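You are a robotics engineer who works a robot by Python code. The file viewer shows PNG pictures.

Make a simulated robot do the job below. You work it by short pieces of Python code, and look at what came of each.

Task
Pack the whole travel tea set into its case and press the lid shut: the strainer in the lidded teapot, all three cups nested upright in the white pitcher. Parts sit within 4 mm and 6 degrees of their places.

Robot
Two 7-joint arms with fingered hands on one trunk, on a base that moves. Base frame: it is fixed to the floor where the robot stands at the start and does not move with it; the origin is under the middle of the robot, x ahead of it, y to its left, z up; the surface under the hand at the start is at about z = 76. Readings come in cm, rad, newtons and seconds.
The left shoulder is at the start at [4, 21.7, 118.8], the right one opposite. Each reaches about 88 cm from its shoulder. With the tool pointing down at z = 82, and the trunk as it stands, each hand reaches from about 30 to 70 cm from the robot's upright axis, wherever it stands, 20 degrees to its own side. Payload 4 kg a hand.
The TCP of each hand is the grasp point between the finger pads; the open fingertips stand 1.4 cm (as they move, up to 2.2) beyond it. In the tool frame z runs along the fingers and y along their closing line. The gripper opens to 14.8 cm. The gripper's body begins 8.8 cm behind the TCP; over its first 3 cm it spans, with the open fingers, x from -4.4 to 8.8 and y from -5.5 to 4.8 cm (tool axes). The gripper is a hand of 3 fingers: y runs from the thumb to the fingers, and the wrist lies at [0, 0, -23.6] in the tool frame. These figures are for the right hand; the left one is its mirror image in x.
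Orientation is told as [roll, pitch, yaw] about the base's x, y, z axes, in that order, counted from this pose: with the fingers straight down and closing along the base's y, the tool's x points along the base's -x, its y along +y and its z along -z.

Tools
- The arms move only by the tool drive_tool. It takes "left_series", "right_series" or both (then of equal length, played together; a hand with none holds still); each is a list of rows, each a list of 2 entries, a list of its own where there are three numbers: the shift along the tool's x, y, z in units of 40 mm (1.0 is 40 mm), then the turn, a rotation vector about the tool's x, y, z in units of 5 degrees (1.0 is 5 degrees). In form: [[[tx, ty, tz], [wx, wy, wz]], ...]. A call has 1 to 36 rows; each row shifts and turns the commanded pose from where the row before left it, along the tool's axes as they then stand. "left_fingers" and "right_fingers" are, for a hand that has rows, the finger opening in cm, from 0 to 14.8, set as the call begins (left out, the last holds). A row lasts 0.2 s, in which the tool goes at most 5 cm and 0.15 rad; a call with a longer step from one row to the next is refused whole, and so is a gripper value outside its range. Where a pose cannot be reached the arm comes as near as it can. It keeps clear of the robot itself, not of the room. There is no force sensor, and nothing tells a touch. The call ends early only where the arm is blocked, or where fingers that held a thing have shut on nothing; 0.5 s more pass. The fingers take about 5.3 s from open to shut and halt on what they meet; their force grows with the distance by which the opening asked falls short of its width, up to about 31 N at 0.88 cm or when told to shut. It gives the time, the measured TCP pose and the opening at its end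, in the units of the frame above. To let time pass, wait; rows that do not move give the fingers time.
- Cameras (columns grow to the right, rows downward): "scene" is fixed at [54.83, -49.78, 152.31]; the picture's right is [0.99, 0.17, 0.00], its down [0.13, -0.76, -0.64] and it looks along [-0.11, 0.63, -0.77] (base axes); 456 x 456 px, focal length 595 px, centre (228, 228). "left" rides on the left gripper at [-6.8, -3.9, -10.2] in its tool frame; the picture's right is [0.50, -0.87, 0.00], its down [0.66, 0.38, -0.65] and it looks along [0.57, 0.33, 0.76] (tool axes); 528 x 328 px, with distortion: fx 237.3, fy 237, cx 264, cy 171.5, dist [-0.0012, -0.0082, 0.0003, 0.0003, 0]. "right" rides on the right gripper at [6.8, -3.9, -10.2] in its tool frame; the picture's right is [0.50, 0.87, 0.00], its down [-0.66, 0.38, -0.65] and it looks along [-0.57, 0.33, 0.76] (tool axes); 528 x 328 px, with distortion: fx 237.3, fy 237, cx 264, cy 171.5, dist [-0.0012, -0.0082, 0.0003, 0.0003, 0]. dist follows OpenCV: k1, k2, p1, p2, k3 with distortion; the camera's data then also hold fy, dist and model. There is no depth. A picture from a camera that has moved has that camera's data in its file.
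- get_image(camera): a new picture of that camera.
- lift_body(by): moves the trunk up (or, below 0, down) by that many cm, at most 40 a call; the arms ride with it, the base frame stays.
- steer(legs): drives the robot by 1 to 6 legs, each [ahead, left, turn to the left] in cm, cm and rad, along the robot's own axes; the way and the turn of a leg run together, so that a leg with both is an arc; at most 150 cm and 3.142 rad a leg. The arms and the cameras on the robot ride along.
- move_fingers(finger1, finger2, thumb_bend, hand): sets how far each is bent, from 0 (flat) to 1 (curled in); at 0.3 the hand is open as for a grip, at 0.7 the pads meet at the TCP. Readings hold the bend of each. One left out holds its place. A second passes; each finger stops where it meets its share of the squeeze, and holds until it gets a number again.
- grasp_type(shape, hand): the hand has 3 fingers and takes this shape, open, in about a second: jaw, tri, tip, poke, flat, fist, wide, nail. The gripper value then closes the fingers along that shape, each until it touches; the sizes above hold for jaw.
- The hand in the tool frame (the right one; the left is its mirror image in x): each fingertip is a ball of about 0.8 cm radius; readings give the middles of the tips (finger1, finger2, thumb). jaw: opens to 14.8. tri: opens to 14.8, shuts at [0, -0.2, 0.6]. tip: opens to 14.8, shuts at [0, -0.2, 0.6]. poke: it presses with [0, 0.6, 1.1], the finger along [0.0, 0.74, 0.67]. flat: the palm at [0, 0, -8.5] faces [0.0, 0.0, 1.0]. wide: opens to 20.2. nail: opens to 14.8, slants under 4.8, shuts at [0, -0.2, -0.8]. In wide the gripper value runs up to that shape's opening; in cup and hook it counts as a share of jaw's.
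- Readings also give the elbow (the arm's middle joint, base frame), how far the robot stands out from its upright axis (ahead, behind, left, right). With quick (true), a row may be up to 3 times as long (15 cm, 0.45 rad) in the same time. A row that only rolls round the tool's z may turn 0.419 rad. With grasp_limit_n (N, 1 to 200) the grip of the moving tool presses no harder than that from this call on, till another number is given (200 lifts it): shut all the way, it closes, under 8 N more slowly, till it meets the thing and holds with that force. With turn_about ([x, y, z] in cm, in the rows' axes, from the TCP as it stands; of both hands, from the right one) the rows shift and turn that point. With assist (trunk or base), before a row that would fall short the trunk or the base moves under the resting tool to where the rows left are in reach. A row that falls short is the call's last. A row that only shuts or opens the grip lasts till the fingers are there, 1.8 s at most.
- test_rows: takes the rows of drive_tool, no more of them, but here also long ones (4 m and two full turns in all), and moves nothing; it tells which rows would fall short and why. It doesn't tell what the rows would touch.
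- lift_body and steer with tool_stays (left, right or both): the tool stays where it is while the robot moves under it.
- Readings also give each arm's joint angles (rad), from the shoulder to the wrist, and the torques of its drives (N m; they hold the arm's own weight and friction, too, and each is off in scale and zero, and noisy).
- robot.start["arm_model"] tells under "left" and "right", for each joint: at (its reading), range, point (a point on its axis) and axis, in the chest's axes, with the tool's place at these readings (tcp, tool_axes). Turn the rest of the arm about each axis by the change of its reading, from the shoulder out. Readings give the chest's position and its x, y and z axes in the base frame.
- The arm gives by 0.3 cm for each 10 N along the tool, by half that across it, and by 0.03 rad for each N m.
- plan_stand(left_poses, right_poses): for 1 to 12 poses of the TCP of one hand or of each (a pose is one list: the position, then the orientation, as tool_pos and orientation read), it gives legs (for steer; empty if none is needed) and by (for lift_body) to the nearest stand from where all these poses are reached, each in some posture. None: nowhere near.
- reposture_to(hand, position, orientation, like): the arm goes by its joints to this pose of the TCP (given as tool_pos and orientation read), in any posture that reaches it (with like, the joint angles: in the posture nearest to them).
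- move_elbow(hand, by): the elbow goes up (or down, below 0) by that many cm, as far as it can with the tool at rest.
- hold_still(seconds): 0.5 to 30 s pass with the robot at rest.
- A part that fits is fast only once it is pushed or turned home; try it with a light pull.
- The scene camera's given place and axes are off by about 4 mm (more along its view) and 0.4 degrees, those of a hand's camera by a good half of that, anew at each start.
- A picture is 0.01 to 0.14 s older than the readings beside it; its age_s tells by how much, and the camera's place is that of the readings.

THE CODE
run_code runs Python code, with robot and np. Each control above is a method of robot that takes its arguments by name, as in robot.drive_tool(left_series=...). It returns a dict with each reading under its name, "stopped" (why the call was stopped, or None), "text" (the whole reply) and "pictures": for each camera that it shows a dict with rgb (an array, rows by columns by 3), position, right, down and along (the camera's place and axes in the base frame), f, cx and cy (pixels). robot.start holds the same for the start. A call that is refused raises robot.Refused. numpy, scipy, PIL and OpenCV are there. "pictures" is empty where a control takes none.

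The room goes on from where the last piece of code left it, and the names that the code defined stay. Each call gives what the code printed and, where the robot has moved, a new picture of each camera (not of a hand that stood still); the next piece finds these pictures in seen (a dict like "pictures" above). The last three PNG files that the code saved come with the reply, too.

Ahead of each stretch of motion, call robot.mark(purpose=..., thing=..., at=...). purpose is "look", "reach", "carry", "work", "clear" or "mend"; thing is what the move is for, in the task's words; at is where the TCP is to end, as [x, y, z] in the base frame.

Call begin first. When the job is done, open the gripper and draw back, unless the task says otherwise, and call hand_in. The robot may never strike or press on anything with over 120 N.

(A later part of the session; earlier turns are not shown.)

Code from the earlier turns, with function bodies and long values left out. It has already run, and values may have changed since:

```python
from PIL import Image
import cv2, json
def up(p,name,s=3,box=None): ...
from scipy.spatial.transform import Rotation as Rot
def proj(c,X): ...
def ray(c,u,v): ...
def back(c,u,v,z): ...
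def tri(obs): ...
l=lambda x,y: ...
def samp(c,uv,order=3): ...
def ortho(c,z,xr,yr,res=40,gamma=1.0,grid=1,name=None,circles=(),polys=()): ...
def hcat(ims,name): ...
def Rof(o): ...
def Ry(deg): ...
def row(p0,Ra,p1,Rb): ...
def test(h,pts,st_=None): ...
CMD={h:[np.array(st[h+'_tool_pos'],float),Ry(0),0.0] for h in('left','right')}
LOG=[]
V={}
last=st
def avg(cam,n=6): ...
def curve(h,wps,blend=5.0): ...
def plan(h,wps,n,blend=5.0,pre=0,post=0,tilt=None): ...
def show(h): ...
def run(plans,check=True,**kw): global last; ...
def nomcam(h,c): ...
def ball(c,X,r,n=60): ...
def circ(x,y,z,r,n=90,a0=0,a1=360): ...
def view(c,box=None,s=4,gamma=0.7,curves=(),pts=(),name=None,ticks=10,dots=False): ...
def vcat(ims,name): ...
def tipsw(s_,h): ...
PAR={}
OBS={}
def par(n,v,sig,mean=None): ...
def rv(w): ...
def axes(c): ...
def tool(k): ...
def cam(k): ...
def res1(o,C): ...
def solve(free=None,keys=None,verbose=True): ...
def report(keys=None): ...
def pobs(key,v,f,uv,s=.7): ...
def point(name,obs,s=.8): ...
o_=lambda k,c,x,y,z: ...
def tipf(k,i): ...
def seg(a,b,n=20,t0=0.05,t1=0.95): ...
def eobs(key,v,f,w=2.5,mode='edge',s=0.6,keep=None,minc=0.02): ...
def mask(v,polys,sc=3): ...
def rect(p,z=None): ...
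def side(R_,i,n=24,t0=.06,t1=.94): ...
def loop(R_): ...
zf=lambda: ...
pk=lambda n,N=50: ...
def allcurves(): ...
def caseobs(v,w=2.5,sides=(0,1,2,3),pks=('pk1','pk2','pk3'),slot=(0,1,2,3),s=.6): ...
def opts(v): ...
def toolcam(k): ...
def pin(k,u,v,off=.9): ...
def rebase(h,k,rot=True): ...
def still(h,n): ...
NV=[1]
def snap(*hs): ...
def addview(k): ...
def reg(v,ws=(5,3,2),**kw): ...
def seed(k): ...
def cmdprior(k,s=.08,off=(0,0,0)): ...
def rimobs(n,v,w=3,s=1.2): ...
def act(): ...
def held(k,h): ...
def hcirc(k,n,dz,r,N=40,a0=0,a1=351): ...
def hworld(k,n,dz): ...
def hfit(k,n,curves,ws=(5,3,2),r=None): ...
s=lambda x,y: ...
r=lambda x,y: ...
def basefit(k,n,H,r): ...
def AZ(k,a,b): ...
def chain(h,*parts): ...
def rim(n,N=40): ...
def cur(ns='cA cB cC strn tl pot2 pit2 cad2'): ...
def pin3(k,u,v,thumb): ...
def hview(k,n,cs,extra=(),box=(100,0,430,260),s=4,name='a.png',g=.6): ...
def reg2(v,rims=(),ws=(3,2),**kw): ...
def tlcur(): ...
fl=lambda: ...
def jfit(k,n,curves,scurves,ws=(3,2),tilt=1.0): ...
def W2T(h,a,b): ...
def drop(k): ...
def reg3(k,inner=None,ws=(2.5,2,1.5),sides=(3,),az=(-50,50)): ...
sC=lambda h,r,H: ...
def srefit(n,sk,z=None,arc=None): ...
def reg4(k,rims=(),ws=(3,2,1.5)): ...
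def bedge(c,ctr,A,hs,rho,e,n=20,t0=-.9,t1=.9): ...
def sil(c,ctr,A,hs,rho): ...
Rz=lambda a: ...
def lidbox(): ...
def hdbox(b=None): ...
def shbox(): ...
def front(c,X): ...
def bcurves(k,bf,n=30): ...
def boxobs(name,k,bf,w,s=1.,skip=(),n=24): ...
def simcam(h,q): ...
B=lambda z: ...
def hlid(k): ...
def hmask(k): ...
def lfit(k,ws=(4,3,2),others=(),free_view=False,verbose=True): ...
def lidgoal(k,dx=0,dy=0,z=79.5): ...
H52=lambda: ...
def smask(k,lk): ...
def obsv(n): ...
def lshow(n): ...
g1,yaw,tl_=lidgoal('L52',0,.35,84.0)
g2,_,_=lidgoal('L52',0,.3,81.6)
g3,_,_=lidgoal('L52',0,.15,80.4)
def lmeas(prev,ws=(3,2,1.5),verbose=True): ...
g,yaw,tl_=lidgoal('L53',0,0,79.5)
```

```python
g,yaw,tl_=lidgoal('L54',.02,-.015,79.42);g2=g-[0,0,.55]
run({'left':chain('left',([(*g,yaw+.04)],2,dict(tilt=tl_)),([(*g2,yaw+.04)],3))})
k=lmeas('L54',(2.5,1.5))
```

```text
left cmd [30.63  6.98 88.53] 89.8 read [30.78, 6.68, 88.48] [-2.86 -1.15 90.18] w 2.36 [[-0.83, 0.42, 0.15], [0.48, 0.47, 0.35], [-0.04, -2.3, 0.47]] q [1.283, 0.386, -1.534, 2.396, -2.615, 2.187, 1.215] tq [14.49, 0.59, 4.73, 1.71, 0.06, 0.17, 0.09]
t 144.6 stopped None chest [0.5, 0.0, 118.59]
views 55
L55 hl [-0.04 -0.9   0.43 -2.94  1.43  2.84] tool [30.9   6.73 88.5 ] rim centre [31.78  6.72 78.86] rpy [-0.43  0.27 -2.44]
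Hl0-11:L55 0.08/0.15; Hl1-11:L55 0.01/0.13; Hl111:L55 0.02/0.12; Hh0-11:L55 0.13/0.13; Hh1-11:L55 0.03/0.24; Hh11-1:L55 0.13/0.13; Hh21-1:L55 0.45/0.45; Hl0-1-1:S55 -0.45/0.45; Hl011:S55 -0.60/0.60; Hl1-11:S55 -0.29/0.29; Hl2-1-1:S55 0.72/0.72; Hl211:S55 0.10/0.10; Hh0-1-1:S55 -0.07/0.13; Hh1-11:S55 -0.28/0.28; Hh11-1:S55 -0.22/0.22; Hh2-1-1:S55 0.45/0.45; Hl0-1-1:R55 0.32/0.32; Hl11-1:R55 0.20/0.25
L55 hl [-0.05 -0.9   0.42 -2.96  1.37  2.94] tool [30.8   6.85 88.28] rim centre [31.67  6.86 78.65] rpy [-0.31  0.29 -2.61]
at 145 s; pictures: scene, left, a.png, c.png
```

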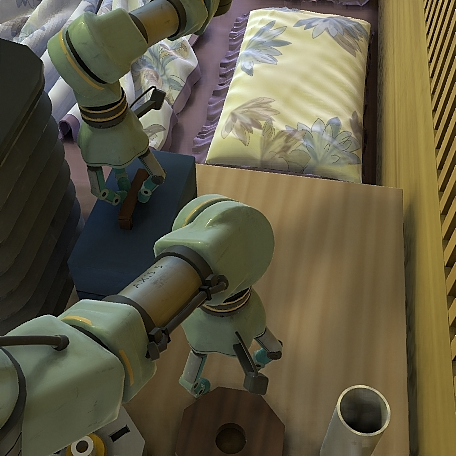

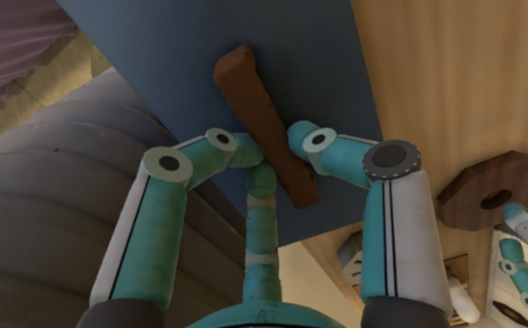

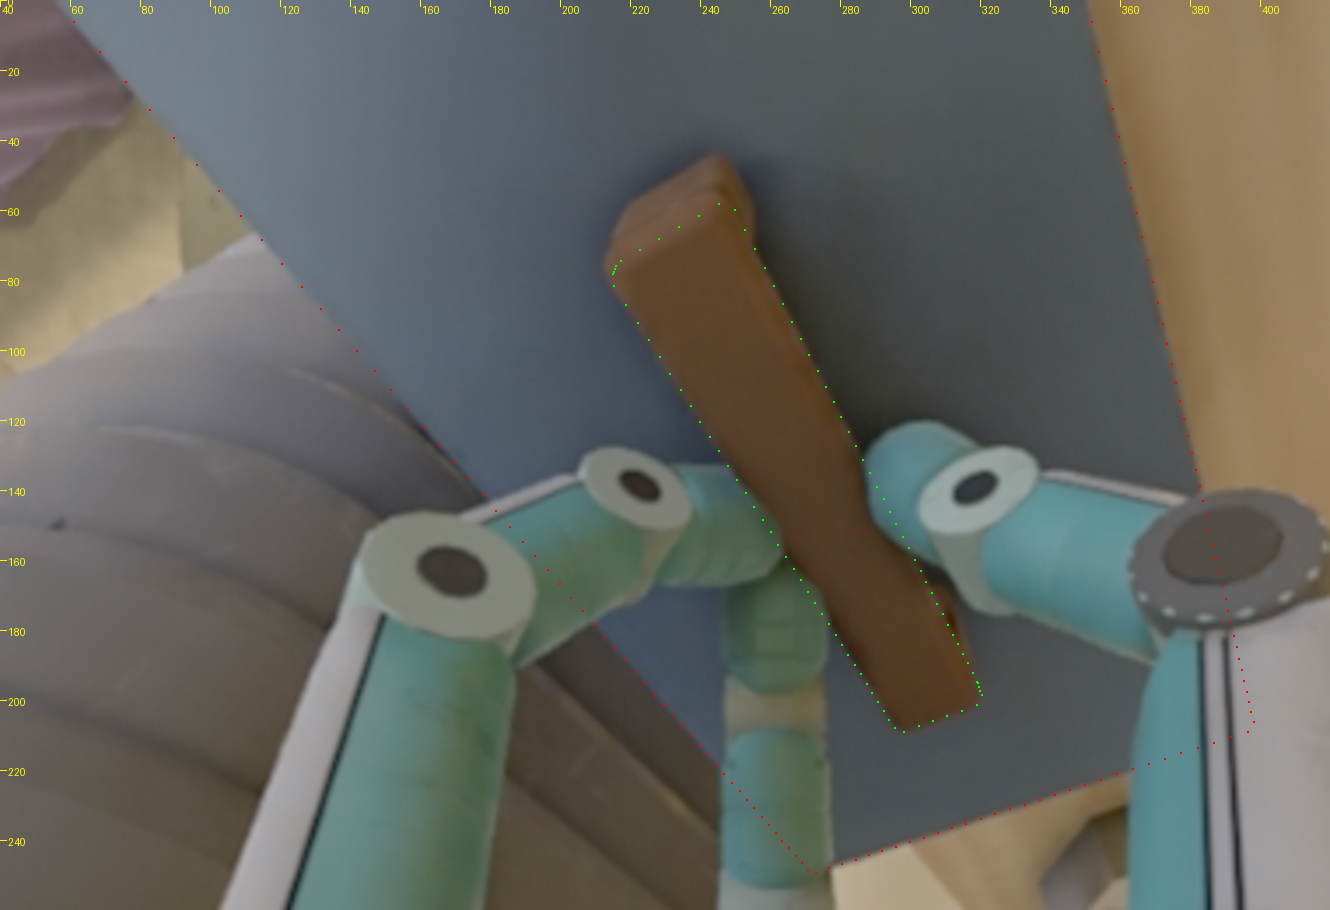

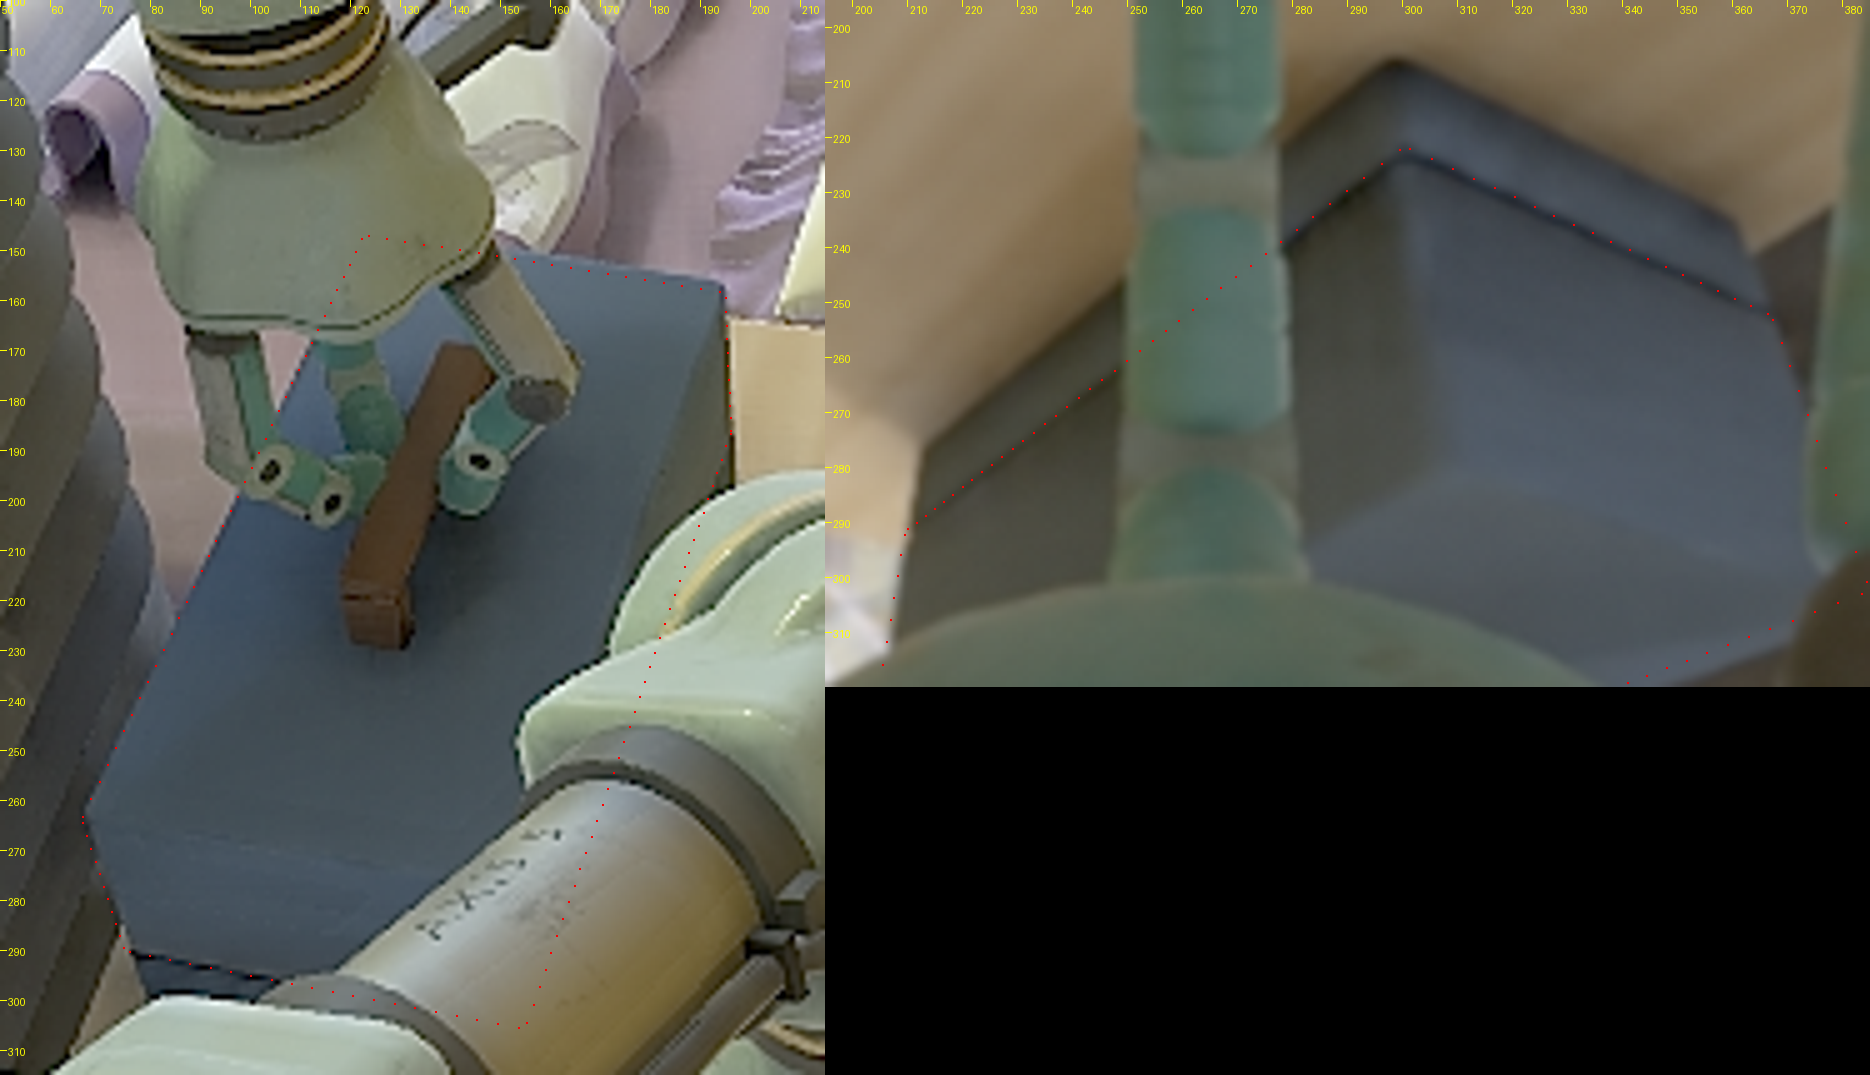

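```python
def seam(ks,name='b.png'):
    f=PAR['foam'];A=Rz(f[2]);ims=[]
    zs=np.arange(80.6,77,-.025)
    for k in ks:
        c=cam(k);P_=[np.array([x,-12.2,0]) for x in np.arange(-6,6,.025)]+[np.array([6.08,y,0]) for y in np.arange(-12.2,12.2,.025)]
        P_=np.array(P_)@A.T+[f[0],f[1],0];X=P_[None]+zs[:,None,None]*[0,0,1]
        im=samp(c,proj(c,X.reshape(-1,3)).reshape(len(zs),-1,2));out=[]
        for a,b in((40,160),(300,420),(520,600),(1000,1150),(1280,1420)):
            pr=im[:,a:b].mean((1,2));m=(zs<79.7)&(zs>78.1);base=np.interp(np.arange(m.sum()),[0,m.sum()-1],[pr[m][0],pr[m][-1]]);d=1-pr[m]/base
            out.append('z%.2f d%.2f w%.2f'%(zs[m][d.argmax()],d.max(),d.clip(0).sum()*.025))
        print(k,' | '.join(out));ims.append(Image.fromarray((255*(im.clip(0,255)/120).clip(0,1)**.7).astype(np.uint8)))
    vcat(ims,name)
def topfit(sk,init):
    par('ht',init,[.5,.02,.5,.02,.02,1.])
    def bx(): q=PAR['ht'];s_=PAR['ls'];A=Rot.from_euler('xyz',q[3:],degrees=True).as_matrix();return q[:3]+A[:,2]*s_[2]/2,A,np.array([s_[0],s_[1],s_[2]/2]),s_[3]
    for w in(2.5,1.5):
        for q in [q for q in OBS if q[0]=='H']: del OBS[q]
        boxobs('Hl',sk,bx,w,skip=[(0,-1,-1),(1,1,-1)]);boxobs('Hh',sk,lambda:hdbox(bx()),w,n=40);keys=[q for q in OBS if q[0]=='H'];solve(['ht'],keys,False)
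    for q in keys: del OBS[q]
    print(sk,'lid',PAR['ht'].round(2))
f=PAR['foam'];topfit('S55',[f[0],f[1],78.85,0,0,f[2]])
p=CMD['left'][0].copy();y_=CMD['left'][2]
robot.mark(purpose='work',thing='case lid',at=[30.9,6.83,87.9])
run({'left':plan('left',[(p[0],p[1],p[2]-.6,y_)],3)})
snap('left','right');seed('L56');PAR['v_L56'][:3]+=[.25,-.2,.3];obsv(56);lfit('L56',(7,4,2),verbose=False)
topfit('S56',[f[0],f[1],78.7,0,0,f[2]]);seam(['R54','R55','R56'])
hcat([view(cam('S56'),(50,120,215,315),5,.6),view(cam('R56'),(195,195,385,320),5.5,.55)],'c.png')
```

```text
S55 lid [31.82  6.83 79.08 -0.    0.   -2.35]
left cmd [30.63  6.98 87.93] 89.8 read [30.78, 6.61, 88.38] [-2.98 -1.09 90.13] w 2.37 [[-0.83, 0.42, 0.15], [0.55, 0.41, 0.19], [-0.04, -2.3, 0.47]] q [1.279, 0.386, -1.539, 2.395, -2.625, 2.183, 1.216] tq [10.98, -0.03, 2.62, 0.09, 0.1, 0.05, 0.08]
t 145.5 stopped None chest [0.41, -0.18, 118.65]
views 56
L56 hl [-0.05 -0.92  0.34 -3.35  0.88  2.89] tool [30.88  6.78 88.23] rim centre [31.75  6.84 78.69] rpy [-0.03  0.42 -2.49]
S56 lid [31.81  6.83 78.98  0.    0.   -2.3 ]
R54 z79.17 d0.61 w0.43 | z79.20 d0.63 w0.41 | z79.20 d0.83 w0.45 | z79.25 d0.73 w0.41 | z78.97 d0.38 w0.22
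R55 z78.90 d0.48 w0.27 | z78.97 d0.57 w0.30 | z79.02 d0.68 w0.37 | z78.97 d0.30 w0.16 | z78.85 d0.22 w0.12
R56 z78.80 d0.26 w0.12 | z78.87 d0.33 w0.17 | z78.87 d0.14 w0.08 | z78.87 d0.26 w0.16 | z78.80 d0.19 w0.11
at 145 s; pictures: scene, b.png, c.png
```

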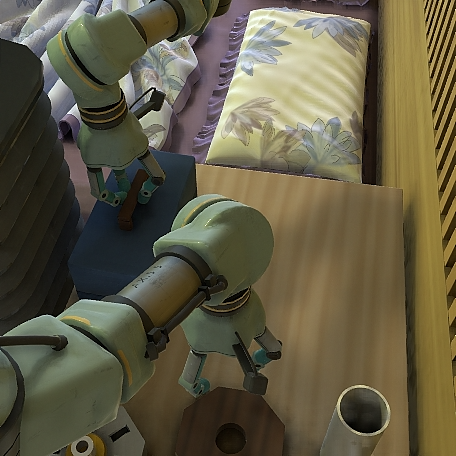

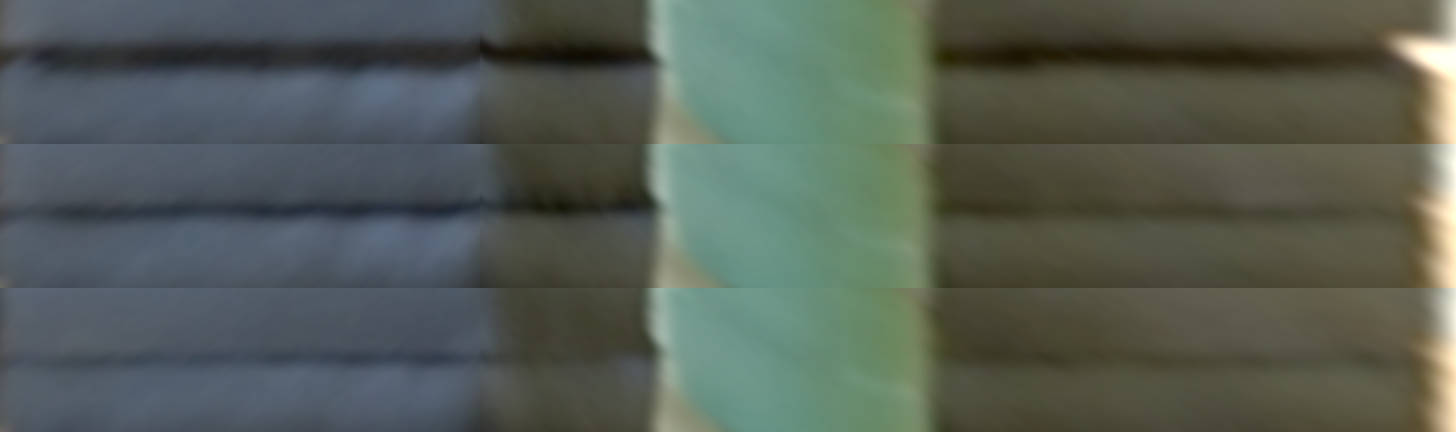

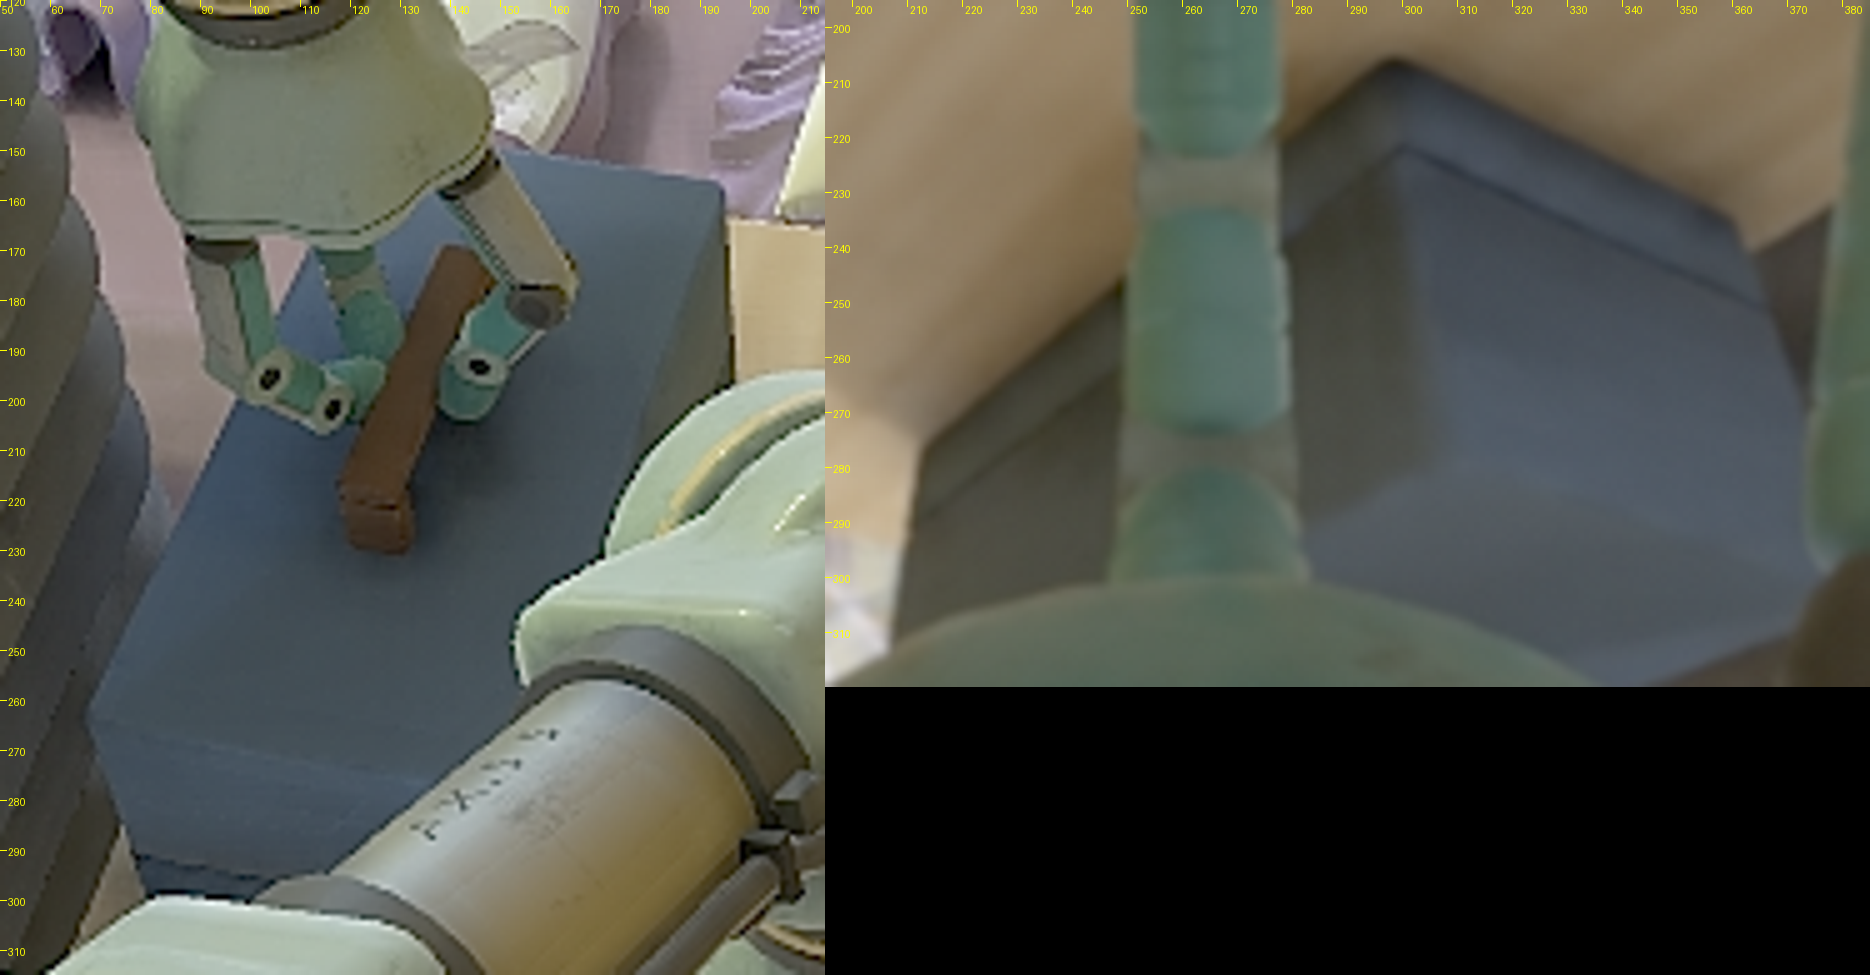

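```python
p=CMD['left'][0].copy();y_=CMD['left'][2]
robot.mark(purpose='work',thing='case lid',at=[31.45,6.83,86.8])
xP,yP,yawP=p[0]+.55,p[1]+.0,y_-2.5
run({'left':chain('left',([(xP,yP,87.1,yawP)],3,dict(tilt=[0,0,0],pre=3)),([(xP,yP,85.85,yawP)],5,dict(post=2)))},left_fingers=5.6)
snap('left','right');seed('L57');PAR['v_L57'][:3]+=[.25,-.2,.8];obsv(57)
topfit('S57',[f[0],f[1],78.8,0,0,f[2]]);seam(['R55','R56','R57'])
hcat([view(cam('S57'),(50,120,215,315),5,.6),view(cam('R57'),(195,195,385,320),5.5,.55)],'c.png')
```

```text
left cmd [31.18  6.98 85.85] 87.3 read [31.08, 6.6, 87.03] [-0.17 -0.06 87.55] w 5.71 [[-3.09, 1.79, 0.52], [3.09, 1.8, 0.47], [0.0, -3.58, 0.6]] q [1.246, 0.419, -1.532, 2.335, -2.58, 2.112, 1.122] tq [5.33, 0.47, -1.8, -1.93, -0.59, -0.97, 0.02]
t 149.0 stopped None chest [0.31, -0.1, 118.85]
views 57
S57 lid [31.85  6.83 79.04 -0.    0.   -2.27]
R55 z78.90 d0.48 w0.27 | z78.97 d0.57 w0.30 | z79.02 d0.68 w0.37 | z78.97 d0.30 w0.16 | z78.85 d0.22 w0.12
R56 z78.80 d0.26 w0.12 | z78.87 d0.33 w0.17 | z78.87 d0.14 w0.08 | z78.87 d0.26 w0.16 | z78.80 d0.19 w0.11
R57 z78.65 d0.19 w0.10 | z78.72 d0.32 w0.20 | z78.95 d0.08 w0.05 | z78.72 d0.26 w0.19 | z78.62 d0.19 w0.11
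at 149 s; pictures: scene, left, b.png, c.png
```

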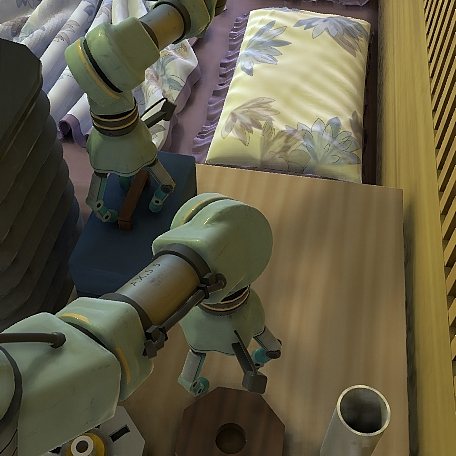

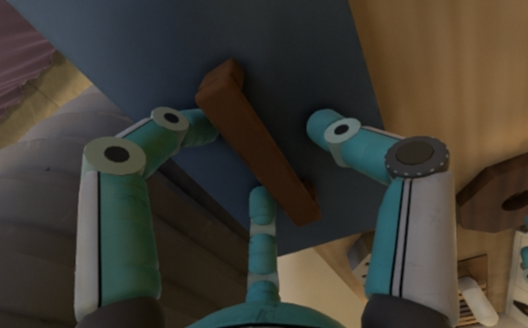

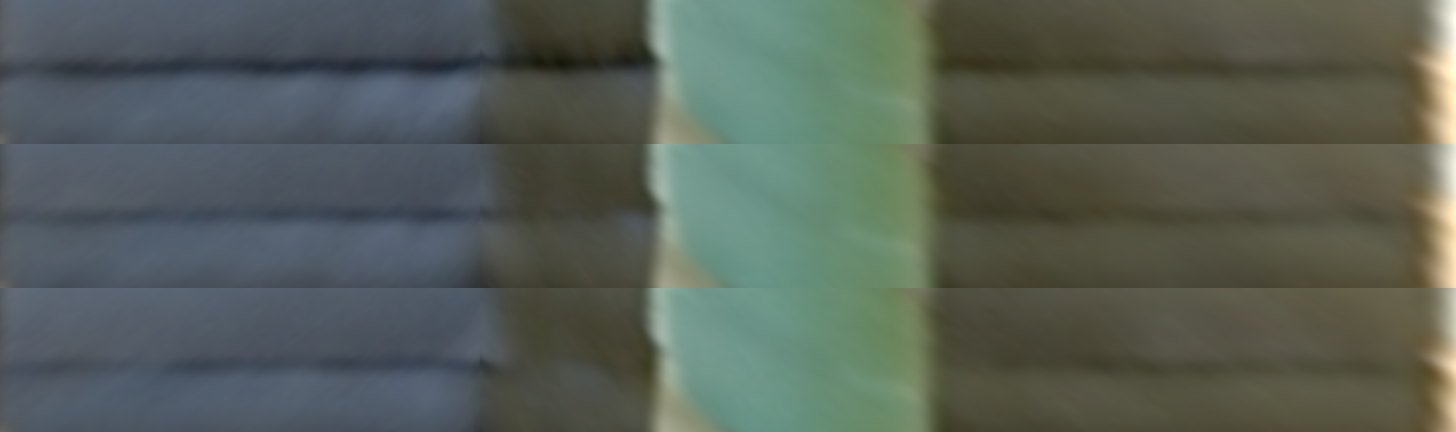

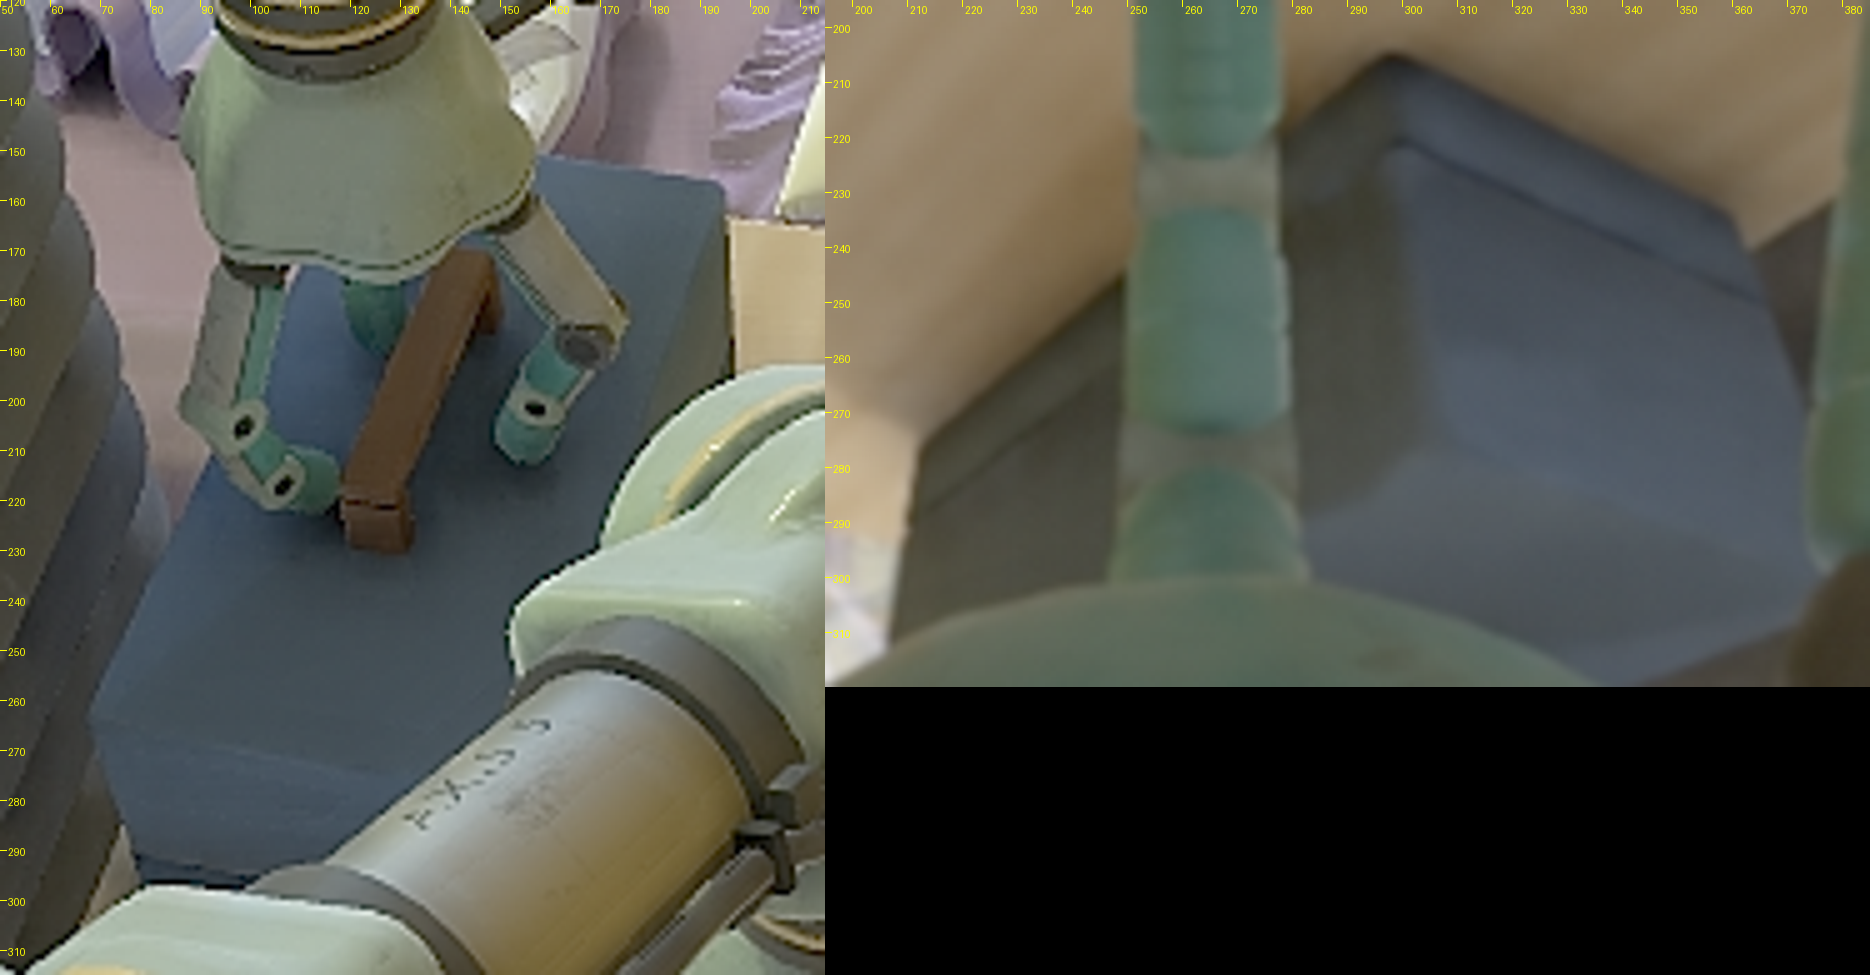

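```python
robot.mark(purpose='work',thing='case lid (light pull check)',at=[30.9,7.0,88.75])
y=CMD['left'][2]
run({'left':chain('left',([(31.18,6.98,87.4,y),(30.9,7.0,88.5,y)],5,dict(blend=1.0)))})
snap('left','right')
run({'left':still('left',6)},check=False,left_fingers=0)
snap('left','right')
print(last['text'])
seam(['R56','R57','R58','R59'])
f=PAR['foam']
for k in ('S57','S58','S59'): print(k,topfit(k,[f[0],f[1],78.9,0,0,f[2]]))
```

```text
left cmd [30.9  7.  88.5] 87.3 read [30.93, 6.71, 88.58] [ 0.06  0.11 87.43] w 5.42 [[-3.08, 1.77, 0.6], [3.08, 1.67, 0.56], [0.0, -3.58, 0.6]] q [1.272, 0.417, -1.506, 2.358, -2.545, 2.133, 1.133] tq [14.58, 0.42, 5.76, 1.5, 0.14, 0.1, 0.04]
t 150.5 stopped None chest [0.55, -0.09, 118.74]
views 58
left cmd [30.9  7.  88.5] 87.3 read [30.97, 6.66, 88.38] [ 0.06  0.   87.43] w 1.82 [[-0.39, 0.58, 0.45], [0.69, 0.73, 0.32], [-0.02, -2.18, 0.43]] q [1.271, 0.417, -1.51, 2.358, -2.548, 2.133, 1.133] tq [16.21, -0.21, 7.43, 1.52, -0.48, -0.4, 0.05]
t 153.9 stopped None chest [0.55, -0.05, 118.74]
views 59
clock: 153.9
left_tool_pos: [30.97, 6.66, 88.38]
left_orientation: [0.001, 0.0, 1.526]
left_grip_width: 1.82
left_shape: jaw
left_bend: [0.71, 0.71, 0.62]
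left_fingertips: [[-0.39, 0.58, 0.45], [0.69, 0.73, 0.32], [-0.02, -2.18, 0.43]]
left_joint angles: [1.271, 0.417, -1.51, 2.358, -2.548, 2.133, 1.133]
left_joint torques: [16.21, -0.21, 7.43, 1.52, -0.48, -0.4, 0.05]
left_elbow: [36.95, 33.63, 108.86]
right_tool_pos: [48.97, -16.16, 86.04]
right_orientation: [0.003, -0.004, 1.606]
right_grip_width: 5.73
right_shape: jaw
right_bend: [0.55, 0.55, 0.55]
right_fingertips: [[3.05, 1.85, 0.57], [-3.25, 1.83, 0.57], [-0.05, -3.61, 0.54]]
right_joint angles: [1.593, 0.59, -1.901, 1.778, -2.053, 1.491, 0.728]
right_joint torques: [19.61, -0.14, 7.15, 0.11, -0.04, 0.04, -0.03]
right_elbow: [36.11, -39.67, 118.56]
left joints allow a turn about the tool's z of: [5.061, -2.094]
trunk travel left (down, up): [-35.8, 14.7]
robot x, y, heading: [0.17, -0.11, -0.007]
stands out: [56.3, 27.6, 40.2, 46.9]
chest position: [0.55, -0.05, 118.74]
chest axes: [[1.0, 0.0, -0.0045], [0.0, 1.0, 0.0001], [0.0045, -0.0001, 1.0]]
R56 z78.80 d0.26 w0.12 | z78.87 d0.33 w0.17 | z78.87 d0.14 w0.08 | z78.87 d0.26 w0.16 | z78.80 d0.19 w0.11
R57 z78.65 d0.19 w0.10 | z78.72 d0.32 w0.20 | z78.95 d0.08 w0.05 | z78.72 d0.26 w0.19 | z78.62 d0.19 w0.11
R58 z78.95 d0.15 w0.07 | z79.00 d0.30 w0.14 | z78.90 d0.12 w0.08 | z79.00 d0.19 w0.11 | z78.92 d0.15 w0.08
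R59 z78.95 d0.17 w0.09 | z79.02 d0.29 w0.14 | z78.87 d0.14 w0.09 | z78.97 d0.17 w0.10 | z78.92 d0.14 w0.07
S57 lid [31.85  6.83 79.04 -0.    0.   -2.27]
S57 None
S58 lid [31.84  6.83 78.99  0.   -0.   -2.31]
S58 None
S59 lid [31.86  6.83 79.    0.    0.   -2.23]
S59 None
at 154 s; pictures: scene, left, b.png
```

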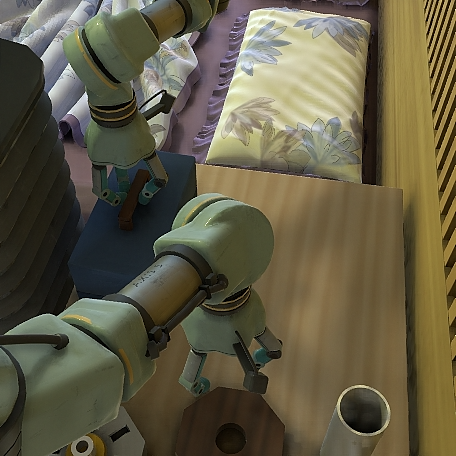

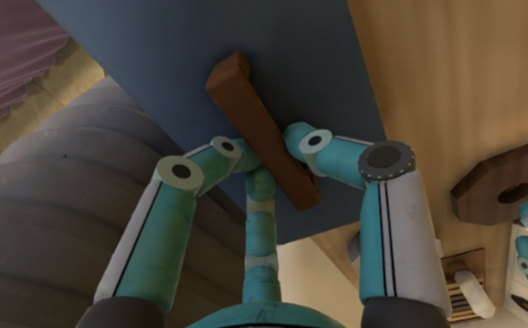

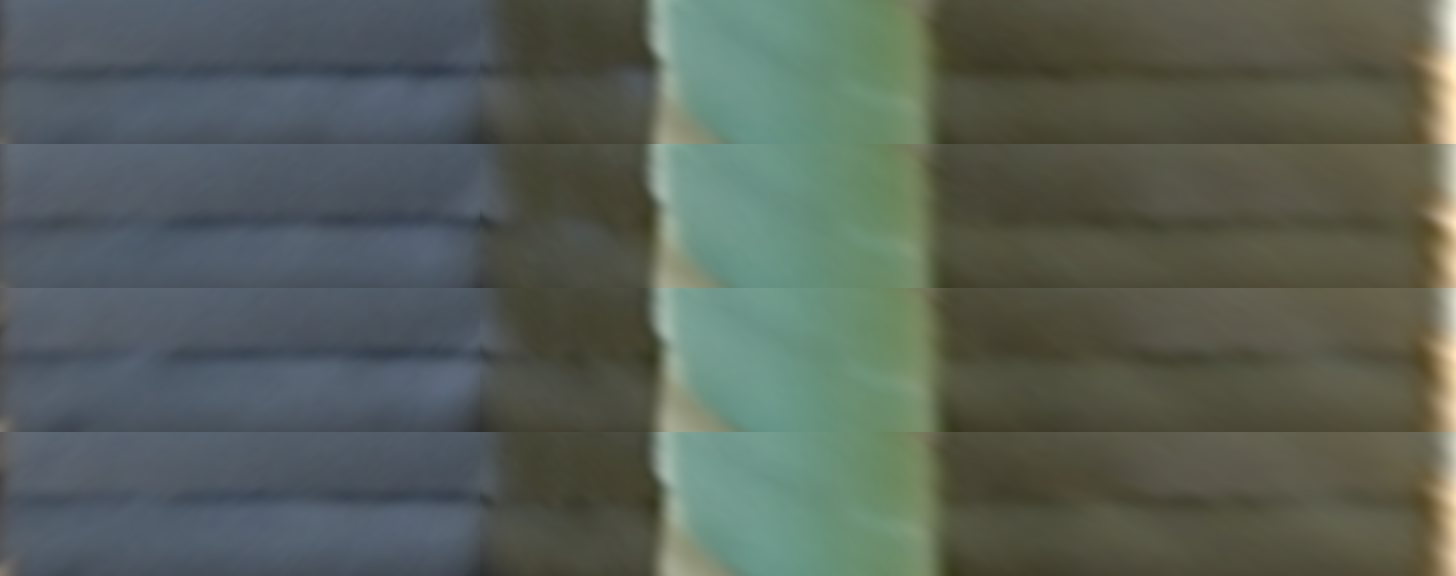

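```python
run({'left':plan('left',[(30.9,7.0,88.72,y)],2)})
snap('left','right')
seam(['R58','R59','R60'])
for k in ('S60',): topfit(k,[f[0],f[1],78.9,0,0,f[2]])
hcat([view(cam('S60'),(50,120,215,315),5,.6),view(cam('R60'),(195,195,385,320),5.5,.55)],'c.png')
for l in LOG[-16:]:
    if l[0]=='left': print(np.round(l[1][0],2),l[2]['left_tool_pos'],l[2]['left_grip_width'],l[2]['left_joint torques'],l[2]['left_fingertips'])
```

```text
left cmd [30.9   7.   88.72] 87.3 read [31.05, 6.75, 88.43] [ 0.06  0.   87.43] w 1.82 [[-0.46, 0.58, 0.54], [0.69, 0.61, 0.29], [-0.02, -2.18, 0.43]] q [1.271, 0.417, -1.508, 2.36, -2.546, 2.133, 1.133] tq [17.27, -0.25, 7.11, 1.5, -0.19, -0.2, 0.11]
t 154.6 stopped None chest [0.59, -0.05, 118.74]
views 60
R58 z78.95 d0.15 w0.07 | z79.00 d0.30 w0.14 | z78.90 d0.12 w0.08 | z79.00 d0.19 w0.11 | z78.92 d0.15 w0.08
R59 z78.95 d0.17 w0.09 | z79.02 d0.29 w0.14 | z78.87 d0.14 w0.09 | z78.97 d0.17 w0.10 | z78.92 d0.14 w0.07
R60 z78.95 d0.17 w0.09 | z79.02 d0.28 w0.13 | z78.90 d0.12 w0.08 | z78.95 d0.22 w0.13 | z78.90 d0.17 w0.09
S60 lid [31.9   6.83 79.03  0.    0.   -2.26]
[64.17  5.76 85.81] [64.04, 5.57, 85.67] 4.55 [21.92, -0.73, 4.33, 1.49, 0.17, 0.09, 0.03] [[-2.59, 1.46, 0.62], [2.55, 1.51, 0.54], [0.04, -3.03, 0.67]]
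[64.25  5.74 85.68] [64.25, 5.51, 85.59] 2.37 [21.73, 0.08, 4.27, 1.76, 0.05, -0.06, 0.11] [[-0.61, 0.64, 0.11], [0.47, 0.54, 0.25], [0.01, -2.18, 0.49]]
[64.25  5.74 87.18] [64.34, 5.58, 86.98] 2.38 [22.92, -0.62, 4.81, 1.7, 0.08, -0.01, 0.12] [[-0.64, 0.62, 0.2], [0.47, 0.54, 0.25], [0.01, -2.18, 0.49]]
[31.18  7.35 95.82] [31.36, 7.02, 95.77] 2.33 [15.04, 0.67, 5.63, 0.51, 0.09, -0.1, 0.08] [[-0.83, 0.42, 0.15], [0.48, 0.47, 0.35], [-0.04, -2.3, 0.47]]
[30.61  7.15 89.98] [30.75, 6.9, 90.03] 2.33 [13.86, 0.53, 5.14, 1.01, -0.05, -0.11, 0.11] [[-0.83, 0.42, 0.15], [0.48, 0.47, 0.35], [-0.04, -2.3, 0.47]]
[30.69  6.93 89.18] [30.94, 6.59, 89.21] 2.33 [14.18, -0.82, 5.06, 1.54, -0.06, -0.18, 0.09] [[-0.83, 0.42, 0.15], [0.48, 0.47, 0.35], [-0.04, -2.3, 0.47]]
[30.63  6.98 88.53] [30.78, 6.68, 88.48] 2.36 [14.49, 0.59, 4.73, 1.71, 0.06, 0.17, 0.09] [[-0.83, 0.42, 0.15], [0.48, 0.47, 0.35], [-0.04, -2.3, 0.47]]
[30.63  6.98 87.93] [30.78, 6.61, 88.38] 2.37 [10.98, -0.03, 2.62, 0.09, 0.1, 0.05, 0.08] [[-0.83, 0.42, 0.15], [0.55, 0.41, 0.19], [-0.04, -2.3, 0.47]]
[31.18  6.98 85.85] [31.08, 6.6, 87.03] 5.71 [5.33, 0.47, -1.8, -1.93, -0.59, -0.97, 0.02] [[-3.09, 1.79, 0.52], [3.09, 1.8, 0.47], [0.0, -3.58, 0.6]]
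[30.9  7.  88.5] [30.93, 6.71, 88.58] 5.42 [14.58, 0.42, 5.76, 1.5, 0.14, 0.1, 0.04] [[-3.08, 1.77, 0.6], [3.08, 1.67, 0.56], [0.0, -3.58, 0.6]]
[30.9  7.  88.5] [30.97, 6.66, 88.38] 1.82 [16.21, -0.21, 7.43, 1.52, -0.48, -0.4, 0.05] [[-0.39, 0.58, 0.45], [0.69, 0.73, 0.32], [-0.02, -2.18, 0.43]]
[30.9   7.   88.72] [31.05, 6.75, 88.43] 1.82 [17.27, -0.25, 7.11, 1.5, -0.19, -0.2, 0.11] [[-0.46, 0.58, 0.54], [0.69, 0.61, 0.29], [-0.02, -2.18, 0.43]]
at 155 s; pictures: scene, b.png, c.png
```

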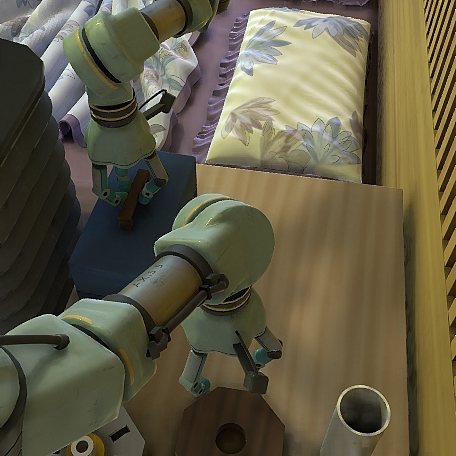

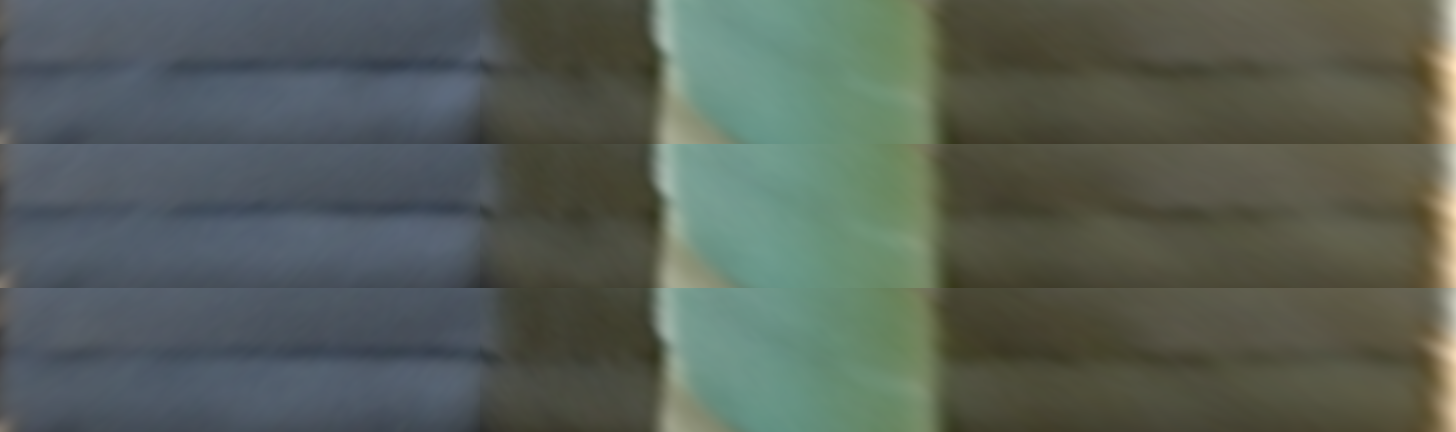

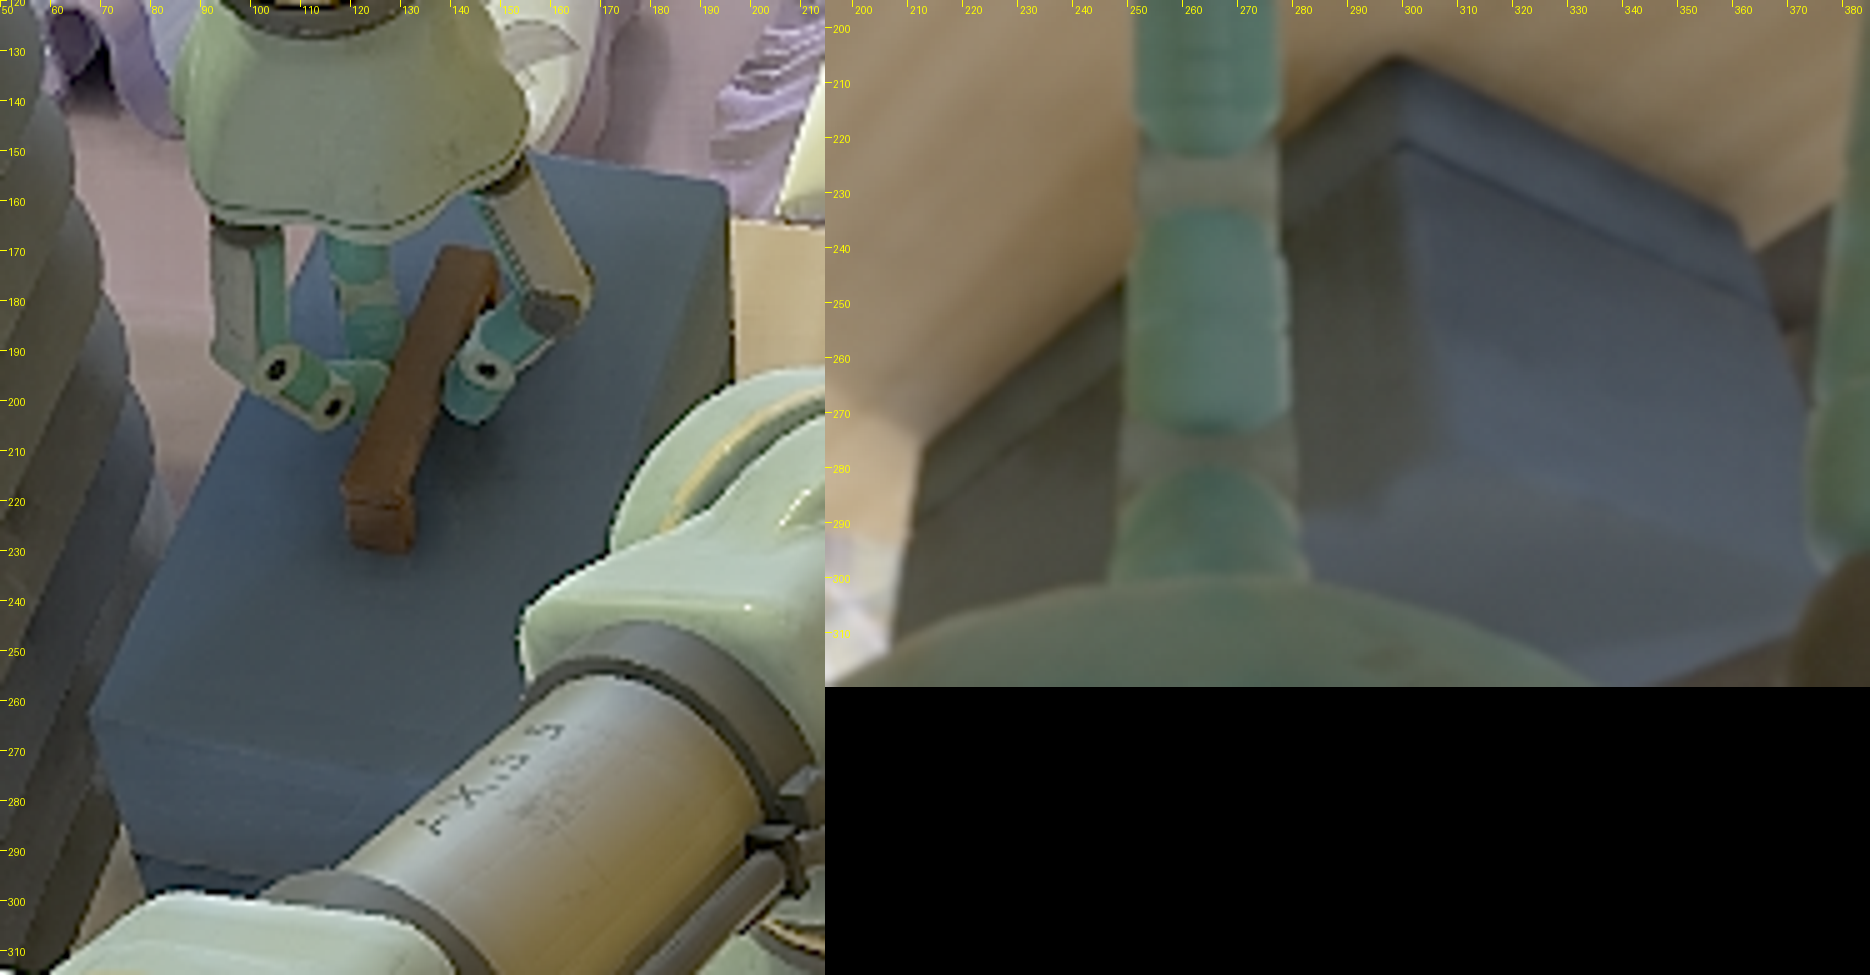

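```python
robot.mark(purpose='clear',thing='case lid',at=[33.0,14.0,99.0])
run({'left':chain('left',([(30.9,7.0,88.45,y)],1,dict(post=7)),([(30.9,7.0,94.0,y),(33.0,14.0,99.0,y)],8,dict(blend=3.0)))},left_fingers=7.0)
snap('left','right')
seam(['R58','R60','R61'])
topfit('S61',[f[0],f[1],78.9,0,0,f[2]])
s0=robot.start['pictures']['scene']['rgb']
hcat([Image.fromarray(np.asarray(s0).astype(np.uint8)).resize((912,912),Image.LANCZOS),view(cam('S61'),(0,0,456,456),2,.8)],'a.png')
hcat([view(cam('S61'),(50,120,215,315),5,.6),view(cam('R61'),(195,195,385,320),5.5,.55)],'c.png')
```

```text
left cmd [33. 14. 99.] 87.3 read [33.1, 13.83, 98.95] [ 0.06  0.11 87.43] w 6.95 [[-3.72, 2.21, 0.59], [3.74, 2.12, 0.65], [-0.03, -4.31, 0.61]] q [1.47, 0.632, -1.283, 2.403, -2.257, 2.232, 0.93] tq [14.33, 0.07, 4.35, -0.67, 0.16, -0.07, 0.07]
t 158.4 stopped None chest [0.55, -0.05, 118.79]
views 61
R58 z78.95 d0.15 w0.07 | z79.00 d0.30 w0.14 | z78.90 d0.12 w0.08 | z79.00 d0.19 w0.11 | z78.92 d0.15 w0.08
R60 z78.95 d0.17 w0.09 | z79.02 d0.28 w0.13 | z78.90 d0.12 w0.08 | z78.95 d0.22 w0.13 | z78.90 d0.17 w0.09
R61 z78.92 d0.16 w0.08 | z79.00 d0.28 w0.13 | z78.90 d0.14 w0.10 | z78.95 d0.19 w0.11 | z78.92 d0.19 w0.10
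S61 lid [31.85  6.83 78.99  0.    0.   -2.29]
at 158 s; pictures: scene, left, b.png, a.png, c.png
```

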